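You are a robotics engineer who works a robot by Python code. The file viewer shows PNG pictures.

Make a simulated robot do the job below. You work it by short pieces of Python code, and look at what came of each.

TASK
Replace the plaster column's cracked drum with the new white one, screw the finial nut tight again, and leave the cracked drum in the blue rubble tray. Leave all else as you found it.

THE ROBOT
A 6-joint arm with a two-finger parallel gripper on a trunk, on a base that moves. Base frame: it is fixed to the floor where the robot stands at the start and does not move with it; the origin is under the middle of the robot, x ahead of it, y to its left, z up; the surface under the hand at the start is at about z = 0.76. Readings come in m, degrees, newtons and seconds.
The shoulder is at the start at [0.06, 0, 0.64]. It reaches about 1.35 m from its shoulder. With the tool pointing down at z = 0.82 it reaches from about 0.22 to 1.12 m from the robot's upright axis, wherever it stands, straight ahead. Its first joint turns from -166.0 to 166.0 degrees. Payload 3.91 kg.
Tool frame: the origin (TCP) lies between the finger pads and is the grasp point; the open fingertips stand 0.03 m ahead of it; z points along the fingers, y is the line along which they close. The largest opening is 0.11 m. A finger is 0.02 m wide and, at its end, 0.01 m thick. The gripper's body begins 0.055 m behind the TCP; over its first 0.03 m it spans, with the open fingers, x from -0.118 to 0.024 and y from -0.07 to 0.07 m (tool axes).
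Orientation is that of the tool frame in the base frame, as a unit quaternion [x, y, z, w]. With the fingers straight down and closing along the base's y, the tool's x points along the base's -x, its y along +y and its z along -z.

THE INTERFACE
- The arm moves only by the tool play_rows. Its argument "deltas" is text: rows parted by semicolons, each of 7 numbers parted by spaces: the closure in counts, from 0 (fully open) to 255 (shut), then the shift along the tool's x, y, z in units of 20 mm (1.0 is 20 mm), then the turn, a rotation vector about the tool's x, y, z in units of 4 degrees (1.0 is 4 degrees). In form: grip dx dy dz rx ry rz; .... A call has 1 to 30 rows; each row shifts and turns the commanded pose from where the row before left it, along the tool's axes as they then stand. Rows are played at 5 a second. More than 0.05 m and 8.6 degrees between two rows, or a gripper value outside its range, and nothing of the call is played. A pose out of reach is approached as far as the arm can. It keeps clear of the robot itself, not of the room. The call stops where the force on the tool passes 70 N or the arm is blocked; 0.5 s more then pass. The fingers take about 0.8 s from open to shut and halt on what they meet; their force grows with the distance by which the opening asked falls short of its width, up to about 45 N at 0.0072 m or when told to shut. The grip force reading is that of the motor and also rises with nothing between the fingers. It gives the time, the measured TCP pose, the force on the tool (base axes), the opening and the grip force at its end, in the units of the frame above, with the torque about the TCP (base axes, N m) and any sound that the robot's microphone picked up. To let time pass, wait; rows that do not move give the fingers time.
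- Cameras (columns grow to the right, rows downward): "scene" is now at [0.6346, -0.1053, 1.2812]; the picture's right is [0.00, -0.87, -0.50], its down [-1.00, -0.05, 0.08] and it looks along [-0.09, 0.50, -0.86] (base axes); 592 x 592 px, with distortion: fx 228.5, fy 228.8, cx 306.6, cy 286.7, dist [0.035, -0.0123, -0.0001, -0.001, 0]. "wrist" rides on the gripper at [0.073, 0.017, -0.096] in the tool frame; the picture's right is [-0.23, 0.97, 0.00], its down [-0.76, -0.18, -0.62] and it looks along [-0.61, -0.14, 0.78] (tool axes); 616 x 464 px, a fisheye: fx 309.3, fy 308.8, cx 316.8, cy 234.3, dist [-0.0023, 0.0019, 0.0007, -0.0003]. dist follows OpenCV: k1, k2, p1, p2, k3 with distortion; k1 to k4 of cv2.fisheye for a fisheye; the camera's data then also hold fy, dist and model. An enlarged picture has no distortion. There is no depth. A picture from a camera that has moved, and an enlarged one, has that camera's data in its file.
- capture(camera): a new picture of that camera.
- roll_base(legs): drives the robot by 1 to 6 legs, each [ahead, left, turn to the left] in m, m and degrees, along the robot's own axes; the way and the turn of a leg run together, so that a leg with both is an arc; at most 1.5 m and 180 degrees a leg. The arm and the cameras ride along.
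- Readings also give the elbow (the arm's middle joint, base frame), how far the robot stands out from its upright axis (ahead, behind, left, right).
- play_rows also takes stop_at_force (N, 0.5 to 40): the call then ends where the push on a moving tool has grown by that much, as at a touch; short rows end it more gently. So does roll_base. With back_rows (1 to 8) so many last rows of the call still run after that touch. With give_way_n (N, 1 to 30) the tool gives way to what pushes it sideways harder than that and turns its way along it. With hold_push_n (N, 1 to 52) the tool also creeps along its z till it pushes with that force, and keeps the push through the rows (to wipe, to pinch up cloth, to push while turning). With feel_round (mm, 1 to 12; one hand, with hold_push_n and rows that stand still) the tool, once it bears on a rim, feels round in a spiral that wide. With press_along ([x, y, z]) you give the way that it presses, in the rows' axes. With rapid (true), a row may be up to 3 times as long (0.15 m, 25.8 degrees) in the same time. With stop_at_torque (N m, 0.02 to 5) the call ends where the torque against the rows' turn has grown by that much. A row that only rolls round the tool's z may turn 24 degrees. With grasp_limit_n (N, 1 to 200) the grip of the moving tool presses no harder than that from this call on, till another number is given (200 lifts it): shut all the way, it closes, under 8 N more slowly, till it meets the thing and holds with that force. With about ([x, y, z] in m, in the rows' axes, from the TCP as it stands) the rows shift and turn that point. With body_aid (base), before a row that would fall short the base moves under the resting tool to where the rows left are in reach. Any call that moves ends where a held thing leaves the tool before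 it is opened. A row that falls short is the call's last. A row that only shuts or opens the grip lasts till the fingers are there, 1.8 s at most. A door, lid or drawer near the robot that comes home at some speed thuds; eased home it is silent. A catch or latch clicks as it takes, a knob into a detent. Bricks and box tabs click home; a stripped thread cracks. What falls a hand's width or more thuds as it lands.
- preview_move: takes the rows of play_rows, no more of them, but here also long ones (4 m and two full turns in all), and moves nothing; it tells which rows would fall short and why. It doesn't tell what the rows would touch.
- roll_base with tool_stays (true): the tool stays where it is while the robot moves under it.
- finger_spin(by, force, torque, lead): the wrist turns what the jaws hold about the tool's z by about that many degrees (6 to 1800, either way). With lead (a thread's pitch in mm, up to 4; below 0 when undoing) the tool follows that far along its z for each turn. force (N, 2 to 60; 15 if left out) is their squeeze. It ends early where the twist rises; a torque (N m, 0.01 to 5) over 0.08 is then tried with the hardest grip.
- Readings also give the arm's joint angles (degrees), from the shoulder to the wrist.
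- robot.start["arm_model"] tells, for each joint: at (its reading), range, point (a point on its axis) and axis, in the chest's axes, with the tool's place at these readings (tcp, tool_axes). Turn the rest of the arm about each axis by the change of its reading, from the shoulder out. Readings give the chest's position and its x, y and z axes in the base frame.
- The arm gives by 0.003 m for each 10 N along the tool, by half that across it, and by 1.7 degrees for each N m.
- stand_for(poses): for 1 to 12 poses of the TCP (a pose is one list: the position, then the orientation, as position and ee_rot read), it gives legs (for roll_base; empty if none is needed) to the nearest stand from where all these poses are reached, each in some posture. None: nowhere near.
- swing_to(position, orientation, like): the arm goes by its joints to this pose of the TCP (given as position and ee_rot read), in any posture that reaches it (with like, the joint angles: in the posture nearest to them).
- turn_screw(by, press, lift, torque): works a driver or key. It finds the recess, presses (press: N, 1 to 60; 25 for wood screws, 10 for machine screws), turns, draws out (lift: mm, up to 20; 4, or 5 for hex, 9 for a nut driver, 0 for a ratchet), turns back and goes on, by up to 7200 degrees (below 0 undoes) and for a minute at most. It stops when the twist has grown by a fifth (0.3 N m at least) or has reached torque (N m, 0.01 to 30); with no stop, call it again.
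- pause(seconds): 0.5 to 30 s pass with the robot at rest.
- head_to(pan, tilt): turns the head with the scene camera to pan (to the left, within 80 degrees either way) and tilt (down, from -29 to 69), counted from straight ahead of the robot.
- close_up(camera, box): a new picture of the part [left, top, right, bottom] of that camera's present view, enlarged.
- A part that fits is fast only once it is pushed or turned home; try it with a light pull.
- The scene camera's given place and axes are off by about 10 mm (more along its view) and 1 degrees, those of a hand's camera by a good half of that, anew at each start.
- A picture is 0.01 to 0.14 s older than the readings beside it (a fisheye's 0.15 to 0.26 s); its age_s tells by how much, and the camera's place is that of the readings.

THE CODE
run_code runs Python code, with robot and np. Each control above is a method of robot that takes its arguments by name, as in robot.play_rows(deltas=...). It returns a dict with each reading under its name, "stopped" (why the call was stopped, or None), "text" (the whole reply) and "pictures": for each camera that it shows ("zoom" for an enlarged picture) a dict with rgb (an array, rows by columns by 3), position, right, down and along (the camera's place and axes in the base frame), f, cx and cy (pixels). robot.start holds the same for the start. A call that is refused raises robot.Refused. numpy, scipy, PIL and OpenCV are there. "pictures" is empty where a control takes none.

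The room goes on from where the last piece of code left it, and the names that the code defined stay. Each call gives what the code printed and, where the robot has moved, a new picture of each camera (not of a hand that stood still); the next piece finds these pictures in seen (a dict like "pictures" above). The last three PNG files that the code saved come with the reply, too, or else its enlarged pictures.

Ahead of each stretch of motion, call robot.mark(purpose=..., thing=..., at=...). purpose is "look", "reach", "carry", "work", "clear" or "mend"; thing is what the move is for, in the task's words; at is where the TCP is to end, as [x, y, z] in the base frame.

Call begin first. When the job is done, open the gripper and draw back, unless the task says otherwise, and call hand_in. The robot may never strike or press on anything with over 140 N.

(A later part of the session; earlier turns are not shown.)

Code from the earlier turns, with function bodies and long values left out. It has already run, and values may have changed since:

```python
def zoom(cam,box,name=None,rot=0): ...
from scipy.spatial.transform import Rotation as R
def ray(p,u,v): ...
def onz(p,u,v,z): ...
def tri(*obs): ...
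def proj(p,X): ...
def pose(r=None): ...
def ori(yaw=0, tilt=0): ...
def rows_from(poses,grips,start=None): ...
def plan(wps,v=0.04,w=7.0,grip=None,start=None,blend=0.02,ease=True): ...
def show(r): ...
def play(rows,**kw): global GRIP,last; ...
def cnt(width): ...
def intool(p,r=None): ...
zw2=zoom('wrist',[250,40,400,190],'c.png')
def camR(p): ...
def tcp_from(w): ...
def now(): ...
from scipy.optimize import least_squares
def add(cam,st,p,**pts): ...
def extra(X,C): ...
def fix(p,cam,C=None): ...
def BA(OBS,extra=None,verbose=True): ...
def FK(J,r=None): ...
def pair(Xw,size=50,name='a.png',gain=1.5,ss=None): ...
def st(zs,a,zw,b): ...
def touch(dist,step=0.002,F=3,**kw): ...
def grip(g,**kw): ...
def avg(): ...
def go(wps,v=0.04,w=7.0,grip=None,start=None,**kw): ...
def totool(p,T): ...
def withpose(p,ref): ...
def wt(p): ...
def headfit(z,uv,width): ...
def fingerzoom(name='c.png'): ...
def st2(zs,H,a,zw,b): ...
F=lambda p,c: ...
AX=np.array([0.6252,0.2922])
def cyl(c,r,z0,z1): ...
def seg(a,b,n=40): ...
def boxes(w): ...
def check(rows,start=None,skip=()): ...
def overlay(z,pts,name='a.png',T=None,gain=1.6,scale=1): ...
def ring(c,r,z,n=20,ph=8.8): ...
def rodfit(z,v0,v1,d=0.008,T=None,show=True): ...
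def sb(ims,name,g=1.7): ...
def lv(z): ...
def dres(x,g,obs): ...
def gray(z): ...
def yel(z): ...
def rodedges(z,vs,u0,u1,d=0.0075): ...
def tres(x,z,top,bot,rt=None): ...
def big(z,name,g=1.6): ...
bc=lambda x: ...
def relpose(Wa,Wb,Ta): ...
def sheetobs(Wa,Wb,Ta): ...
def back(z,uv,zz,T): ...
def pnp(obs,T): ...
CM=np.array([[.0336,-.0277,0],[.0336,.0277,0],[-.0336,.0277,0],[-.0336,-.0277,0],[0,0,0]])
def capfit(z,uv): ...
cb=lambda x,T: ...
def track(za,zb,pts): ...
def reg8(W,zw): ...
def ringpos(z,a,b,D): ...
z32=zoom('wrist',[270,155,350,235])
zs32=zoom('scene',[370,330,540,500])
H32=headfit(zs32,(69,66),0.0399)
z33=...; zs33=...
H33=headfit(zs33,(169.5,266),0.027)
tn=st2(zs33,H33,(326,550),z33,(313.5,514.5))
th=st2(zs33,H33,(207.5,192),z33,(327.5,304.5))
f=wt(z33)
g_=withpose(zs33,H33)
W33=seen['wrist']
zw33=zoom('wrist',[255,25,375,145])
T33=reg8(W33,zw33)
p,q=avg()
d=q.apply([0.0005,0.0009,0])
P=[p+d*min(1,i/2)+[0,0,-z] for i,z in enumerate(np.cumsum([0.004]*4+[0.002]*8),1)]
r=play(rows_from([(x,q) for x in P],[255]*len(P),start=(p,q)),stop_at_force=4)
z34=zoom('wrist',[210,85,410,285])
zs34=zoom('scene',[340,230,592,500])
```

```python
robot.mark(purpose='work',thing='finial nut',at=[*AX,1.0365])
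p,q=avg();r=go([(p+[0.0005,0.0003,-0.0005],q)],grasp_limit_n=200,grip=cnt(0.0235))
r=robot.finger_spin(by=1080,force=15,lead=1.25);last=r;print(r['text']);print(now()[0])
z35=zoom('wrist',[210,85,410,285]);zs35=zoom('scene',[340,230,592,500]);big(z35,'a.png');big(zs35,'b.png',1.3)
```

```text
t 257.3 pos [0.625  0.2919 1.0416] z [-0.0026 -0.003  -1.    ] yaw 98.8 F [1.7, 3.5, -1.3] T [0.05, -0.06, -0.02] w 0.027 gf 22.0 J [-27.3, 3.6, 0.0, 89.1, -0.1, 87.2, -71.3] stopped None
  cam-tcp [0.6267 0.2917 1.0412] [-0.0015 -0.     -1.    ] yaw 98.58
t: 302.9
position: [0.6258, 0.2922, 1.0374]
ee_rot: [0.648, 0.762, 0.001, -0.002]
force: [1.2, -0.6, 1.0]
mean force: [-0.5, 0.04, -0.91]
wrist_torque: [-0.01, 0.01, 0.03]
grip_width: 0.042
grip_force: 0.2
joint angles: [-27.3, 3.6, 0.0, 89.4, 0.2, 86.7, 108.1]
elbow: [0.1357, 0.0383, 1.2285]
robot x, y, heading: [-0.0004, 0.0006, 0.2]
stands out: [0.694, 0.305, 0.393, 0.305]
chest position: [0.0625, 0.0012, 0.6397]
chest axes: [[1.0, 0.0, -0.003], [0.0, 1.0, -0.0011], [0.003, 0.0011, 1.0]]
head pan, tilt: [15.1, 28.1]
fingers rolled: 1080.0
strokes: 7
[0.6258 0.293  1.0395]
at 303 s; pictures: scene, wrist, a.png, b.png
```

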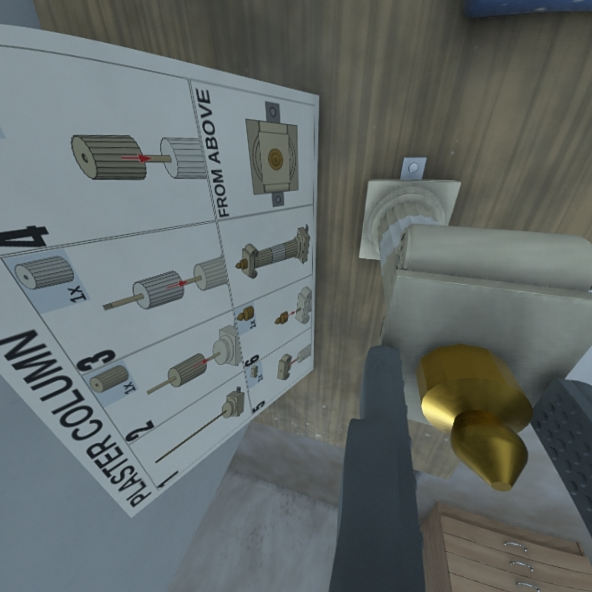

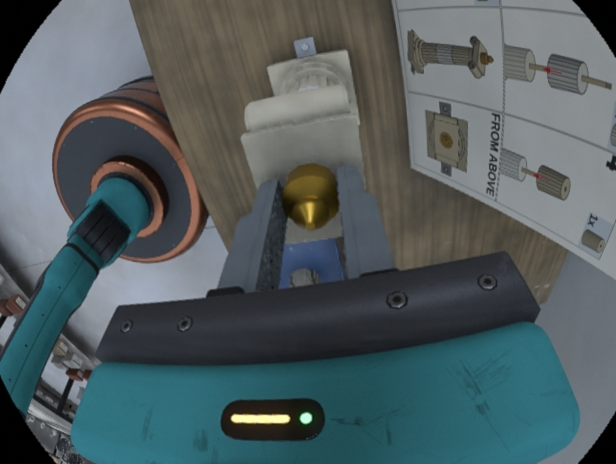

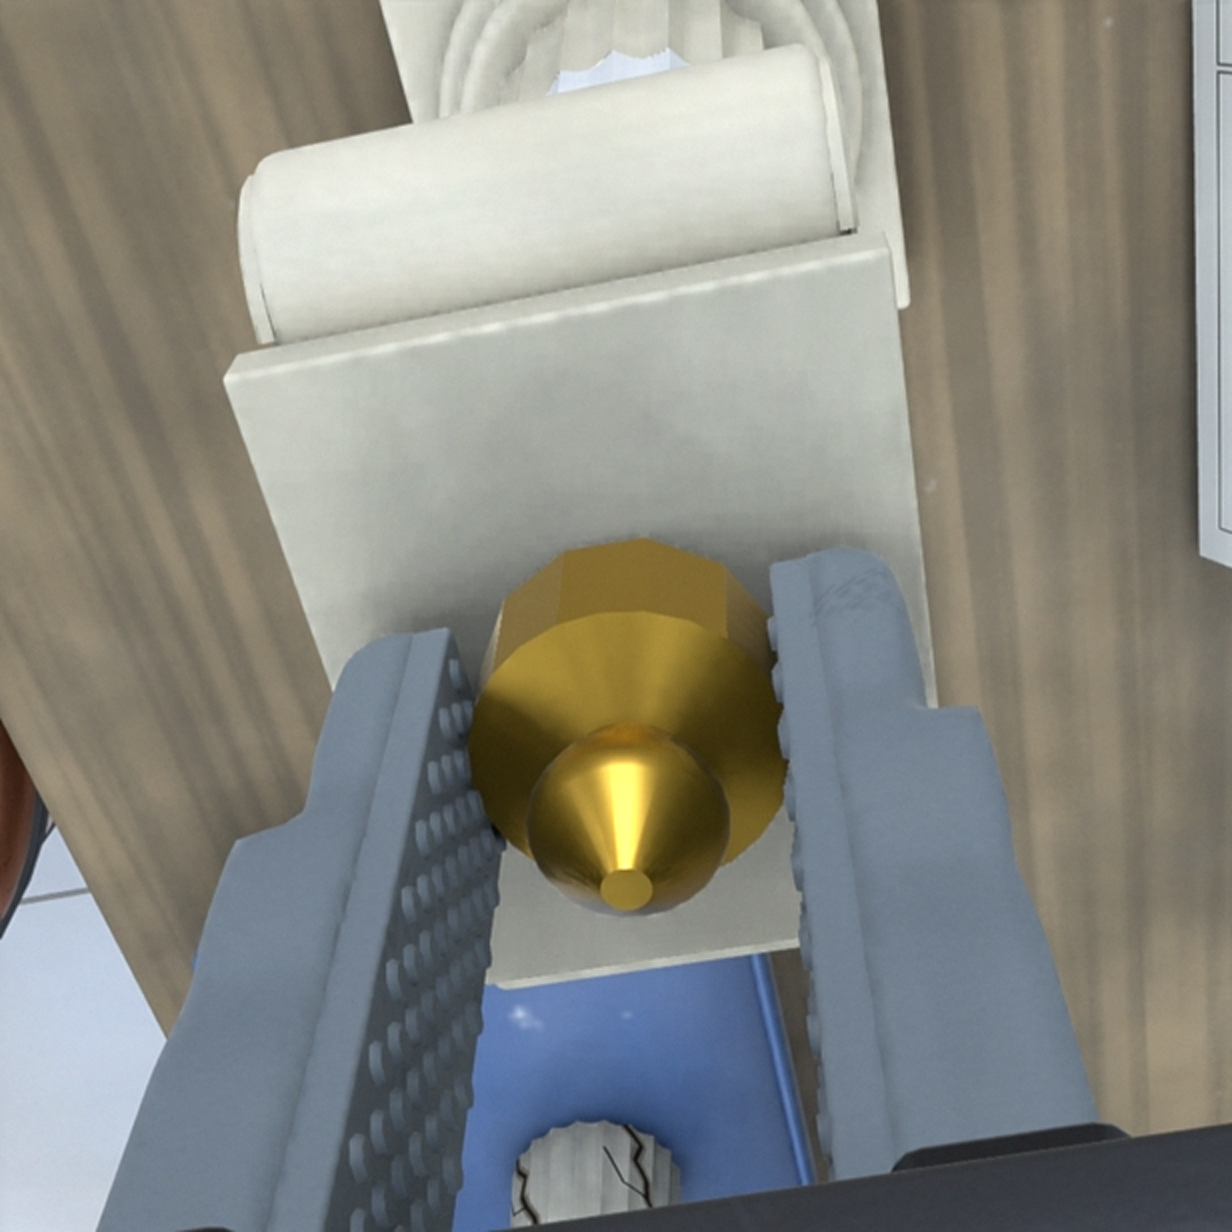

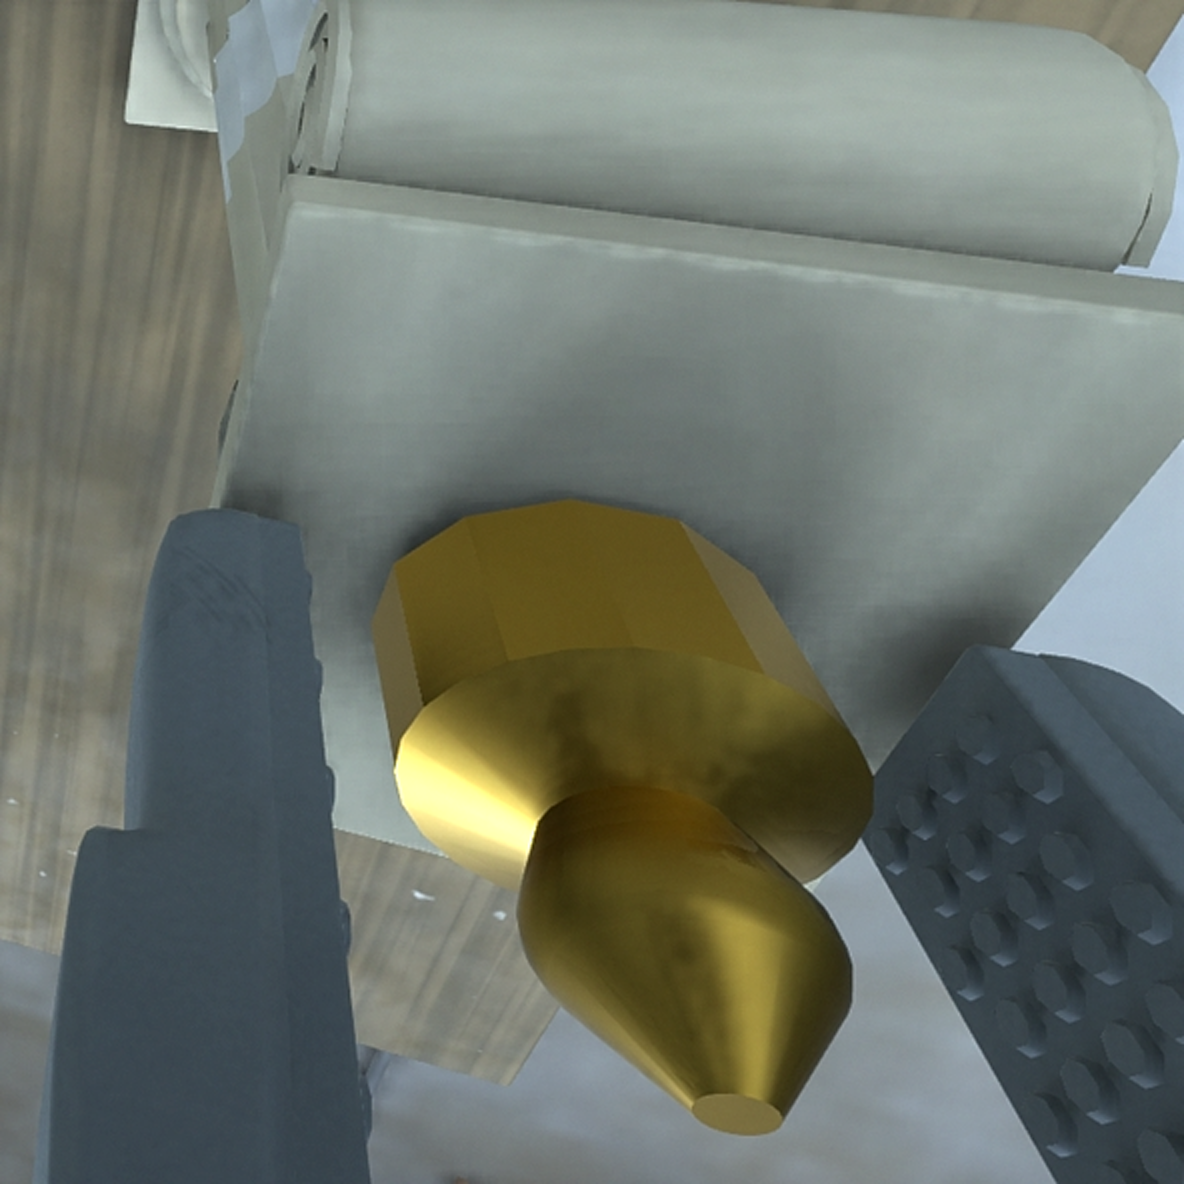

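```python
r=robot.finger_spin(by=1080,force=25,lead=1.25,torque=0.6);last=r;print(r['text']);print(now()[0])
z36=zoom('wrist',[190,60,430,300]);zs36=zoom('scene',[320,220,592,500]);big(z36,'a.png');big(zs36,'b.png',1.3)
```

```text
t: 345.4
position: [0.6271, 0.2942, 1.035]
ee_rot: [-0.475, 0.88, -0.002, -0.009]
force: [0.3, 0.2, 0.9]
mean force: [-0.44, 0.39, 0.34]
wrist_torque: [-0.02, -0.01, 0.01]
grip_width: 0.042
grip_force: 0.1
joint angles: [-27.5, 4.0, 0.0, 89.3, -0.3, 87.4, -29.2]
elbow: [0.1392, 0.0407, 1.2284]
robot x, y, heading: [-0.0004, 0.0006, 0.2]
stands out: [0.708, 0.305, 0.41, 0.305]
chest position: [0.0626, 0.0012, 0.6397]
chest axes: [[1.0, -0.0001, -0.0031], [0.0001, 1.0, -0.0011], [0.0031, 0.0011, 1.0]]
head pan, tilt: [15.1, 28.1]
fingers rolled: 624.0
strokes: 7
stopped: it turns too hard, or the strokes slip, at about 0.47 N m
[0.6267 0.2944 1.0357]
at 345 s; pictures: scene, wrist, a.png, b.png
```

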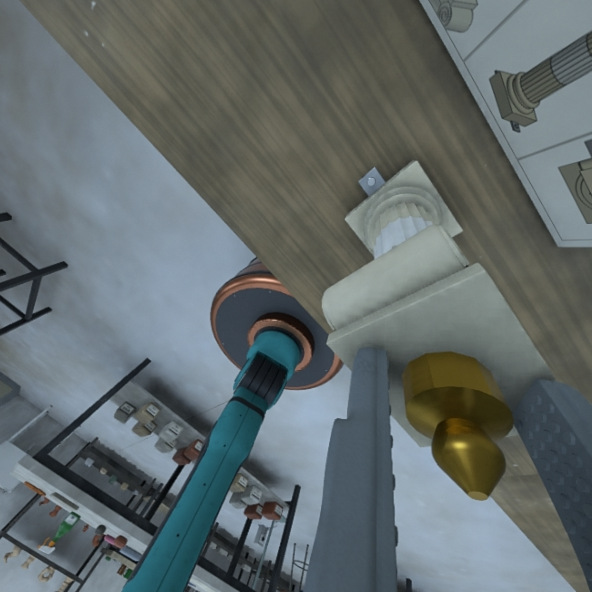

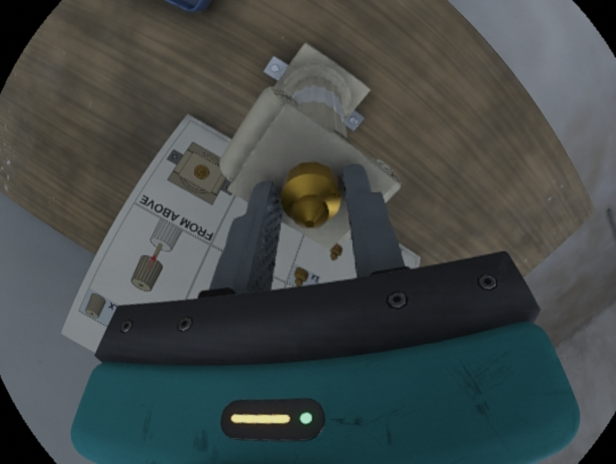

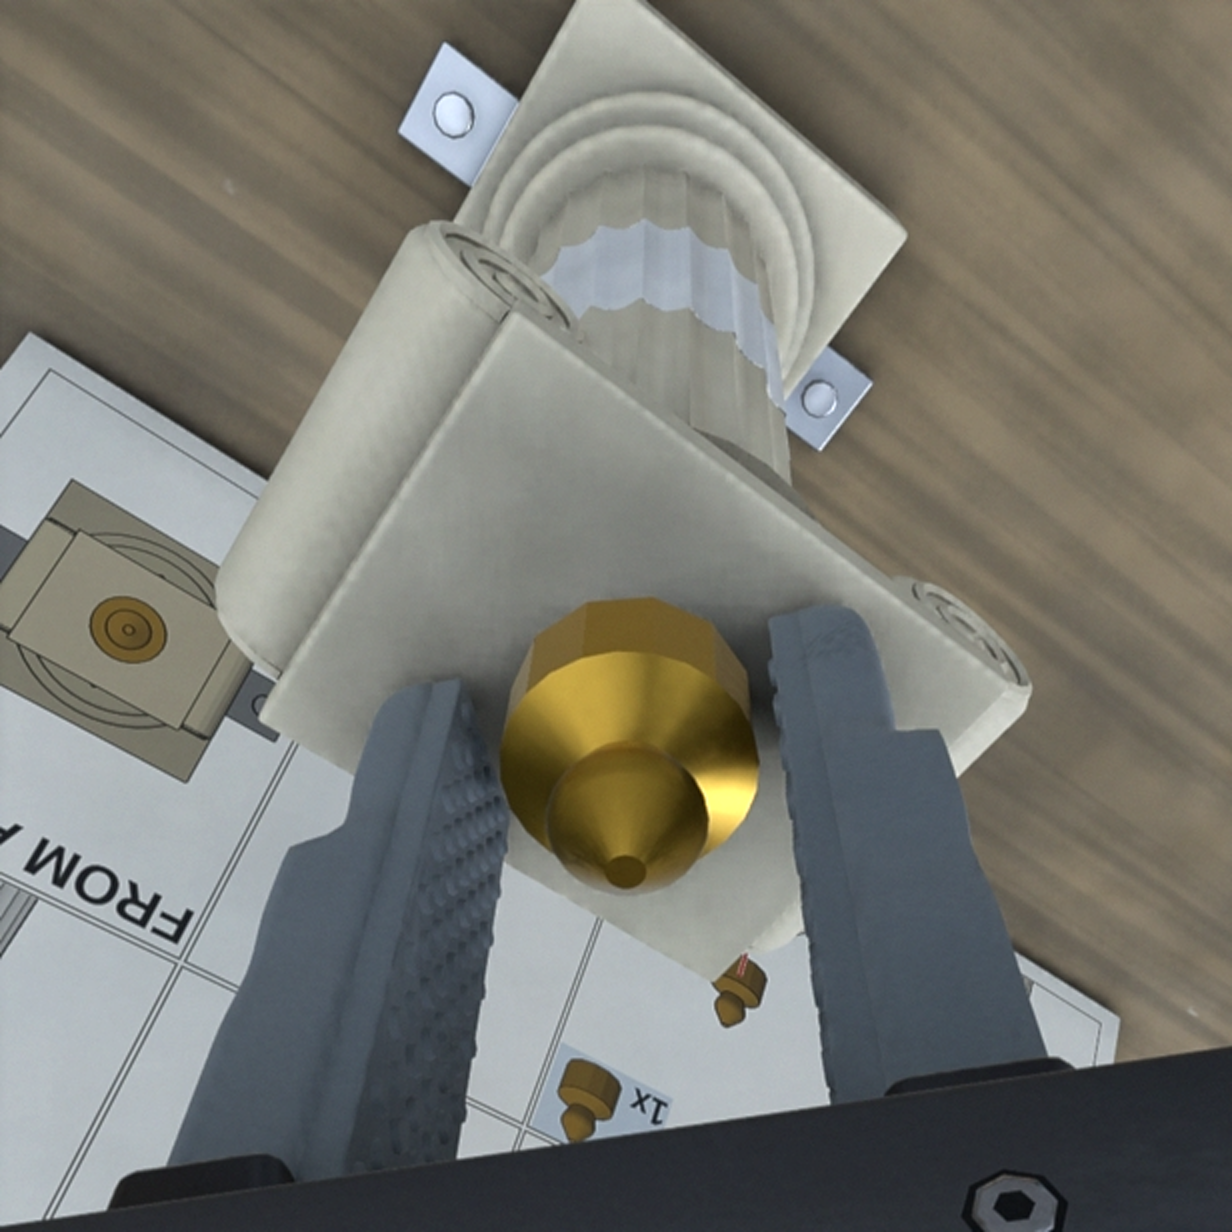

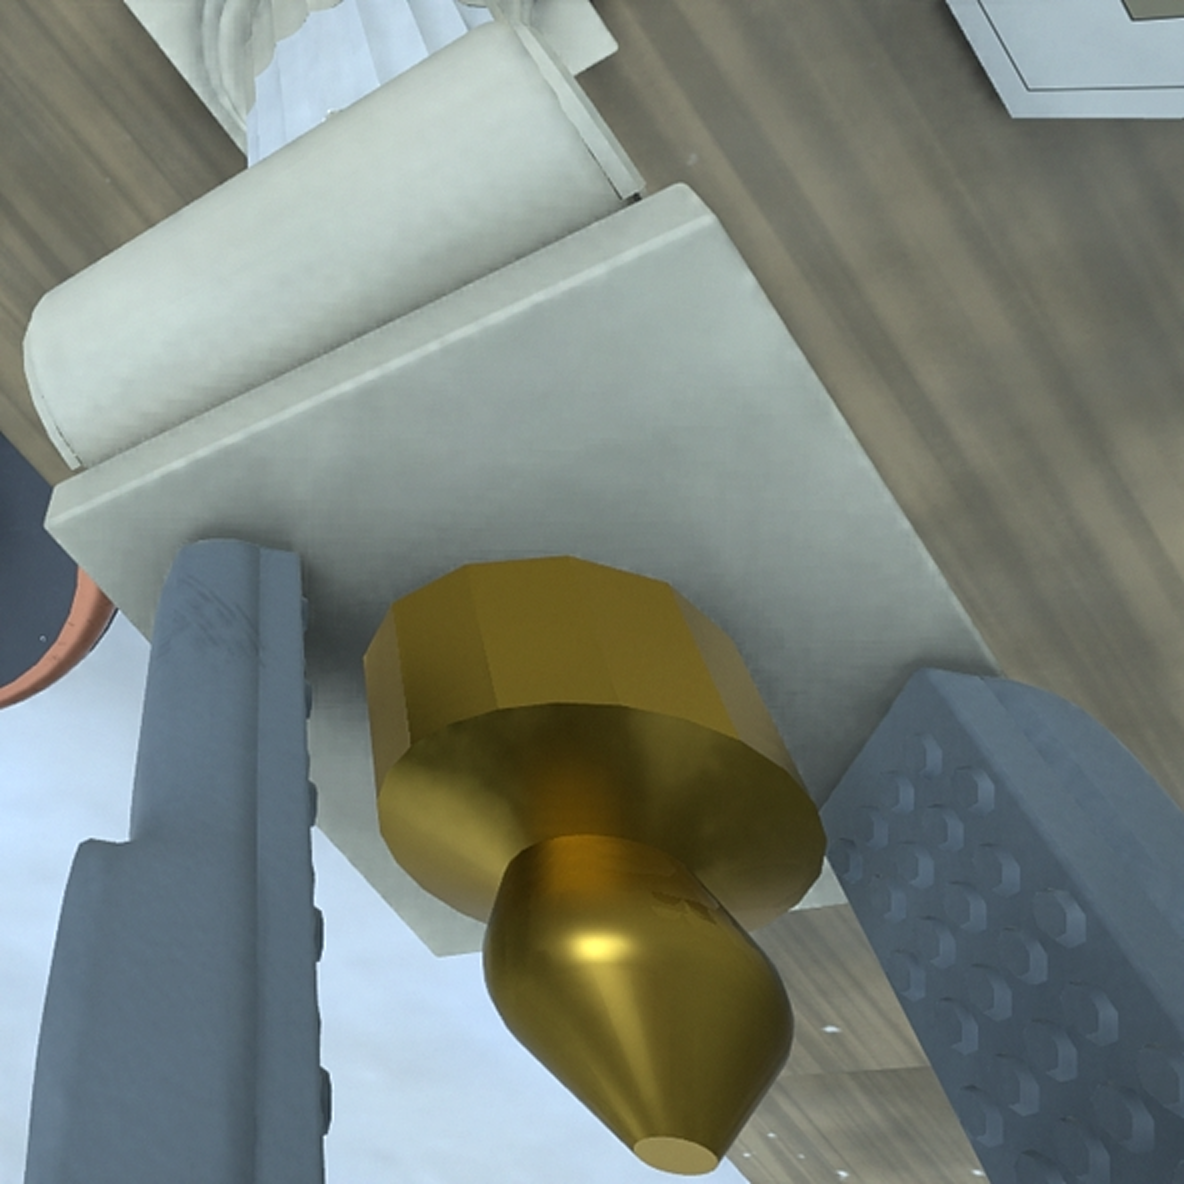

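```python
H36=headfit(zs36,(149.5,276.5),0.042)
tn=st2(zs36,H36,(338,577.5),z36,(313.5,436))
c36=least_squares(lambda x:(proj(wt(z36),x[:3]+R.from_rotvec(x[3:]).apply(CM[:4]))-np.array([(260,720),(514,320),(1013,680),(714,982)])/2).ravel(),[0,0,0.03,0,0,-0.7],x_scale=0.01);print(c36.x,c36.fun.std())
p,q=avg();ex=q.apply(R.from_rotvec(c36.x[3:]).apply([-1,0,0]));print('capital heading',np.degrees(np.arctan2(ex[1],ex[0])))
print('tip above capital',c36.x[2]-tn[2],'ring',ringpos(z36,(249.5,380),(380,381),0.0278))
def tiph(z,uv,c):
    o,d=ray(wt(z),*uv);Rr=R.from_rotvec(c[3:]);o=Rr.inv().apply(o-c[:3]);d=Rr.inv().apply(d);s_=-(o[:2]@d[:2])/(d[:2]@d[:2]);return o+s_*d
c2=least_squares(lambda x:(proj(wt(zw2),x[:3]+R.from_rotvec(x[3:]).apply(CM[:3]))-np.array([(193,597),(121,345),(472,264)])).ravel(),[0,0.01,0.096,0,0,-1.57],x_scale=0.01)
print(c2.x,'tip then',tiph(zw2,(325,517),c2.x),'now',tiph(z36,(313.5,436),c36.x))
st2(zs36,H36,(22.5,262),z36,(506.5,340));st2(zs36,H36,(357,107),z36,(357,491));st2(zs36,H36,(219,478),z36,(257,160))
V=[back(z36,(u/2,v/2),1.0035,(p,q)) for u,v in [(537,633),(587,601),(653,597),(712,620),(747,667)]]
print([round(float(np.degrees(np.arctan2(*(b-a)[1::-1]))+15)%30,1) for a,b in zip(V,V[1:])])
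```

```text
head delta deg [1.0276 2.6175]
tool [ 0.0017  0.0004 -0.0012] [0.0002, 0.0002] world [0.6257 0.2931 1.037 ]
[ 0.0009  0.0001  0.0331  0.0003  0.0003 -0.7276] 1.2868132856458183
capital heading 98.42674192664599
tip above capital 0.034357611950892715 ring [0.0022 0.0005 0.0183]
[-0.0026  0.0113  0.1     0.0357  0.0574 -1.5552] tip then [ 0.0021 -0.0001 -0.0329] now [-0.0001  0.0001 -0.0332]
tool [-0.0052  0.0434  0.033 ] [0.0001, 0.0001] world [0.5931 0.3221 1.0029]
tool [-0.0422  0.0013  0.0321] [0.0003, 0.0003] world [0.6485 0.33   1.003 ]
tool [ 0.0444 -0.0013  0.0318] [0.0001, 0.0001] world [0.6032 0.2561 1.0047]
[3.1, 3.2, 7.0, 5.2]
at 345 s; pictures: none, as the robot has not moved
```

```python
robot.mark(purpose='clear',thing='finial nut',at=[0.52,0.17,1.16])
p,q=avg()
r=go([(p+[0,0,0.06],q),([0.52,0.17,1.16],ori(56.7))],v=0.03,grip=0)
print(r['text'])
s=robot.capture(camera='scene')['pictures']['scene'];u,v=proj(fix(s,'s'),[*AX,0.92]);print(u,v)
w=robot.capture(camera='wrist')['pictures']['wrist'];u2,v2=proj(fix(w,'w'),[*AX,0.92])
u=int(np.clip(u,110,482));v=int(np.clip(v,110,482))
zoom('scene',[u-110,v-110,u+110,v+110],'a.png');zoom('wrist',[int(u2)-75,int(v2)-75,int(u2)+75,int(v2)+75],'b.png',180);
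```

```text
t 348.2 pos [0.5195 0.1669 1.1593] z [-0.0001  0.0045 -1.    ] yaw 56.9 F [-0.5, 0.1, -0.5] T [0.01, -0.02, 0.01] w 0.11 gf 0.0 J [-20.0, -8.8, 0.0, 89.6, 0.2, 99.1, -36.9] stopped None
  cam-tcp [0.5202 0.1689 1.1606] [ 0.0005  0.0082 -1.    ] yaw 56.91
t: 348.2
position: [0.5195, 0.1669, 1.1593]
ee_rot: [-0.476, 0.879, 0.002, 0.001]
force: [-0.5, 0.1, -0.5]
wrist_torque: [0.01, -0.02, 0.01]
grip_width: 0.11
grip_force: 0.0
joint angles: [-20.0, -8.8, 0.0, 89.6, 0.2, 99.1, -36.9]
elbow: [0.0158, -0.0135, 1.2327]
joints allow a turn about the tool's z of: [200.0, -130.0]
robot x, y, heading: [-0.0004, 0.0006, 0.2]
stands out: [0.601, 0.305, 0.305, 0.305]
chest position: [0.0618, 0.0006, 0.6388]
chest axes: [[1.0, 0.0, -0.0021], [0.0, 1.0, -0.0004], [0.0021, 0.0004, 1.0]]
head pan, tilt: [15.1, 28.1]
474.65384661374776 19.60744478718516
at 348 s; pictures: scene, wrist, a.png, b.png
```

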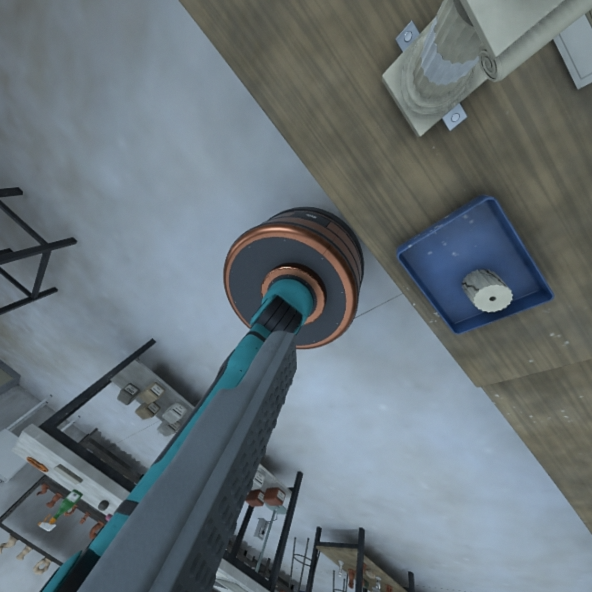

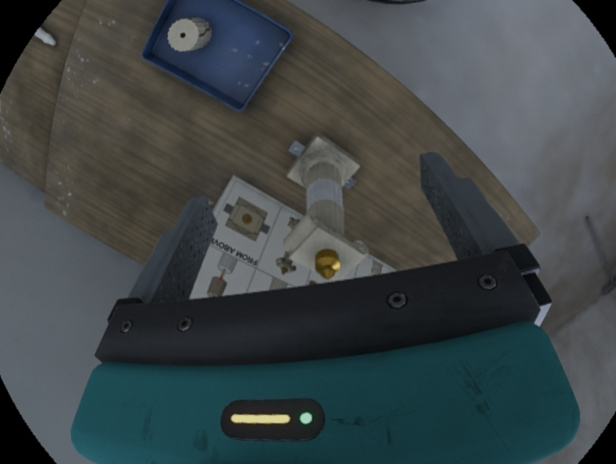

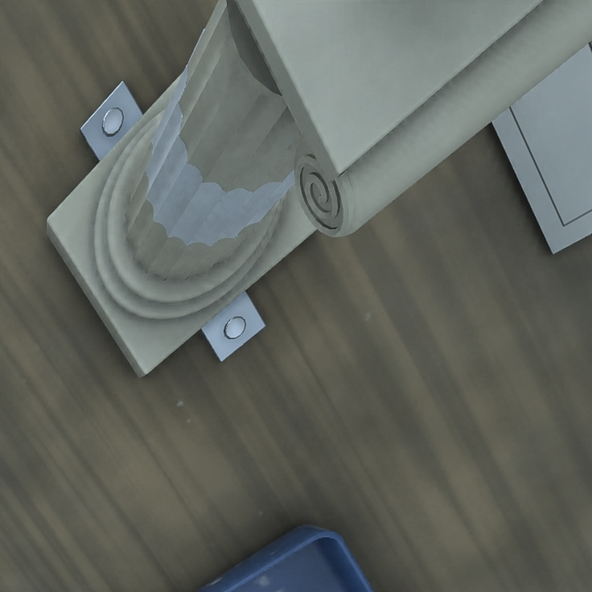

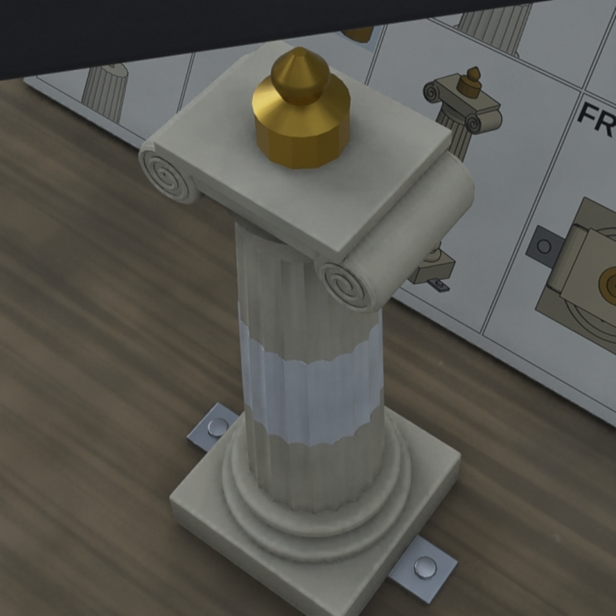

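Request:
hand_in()

```text
Handed in.
```

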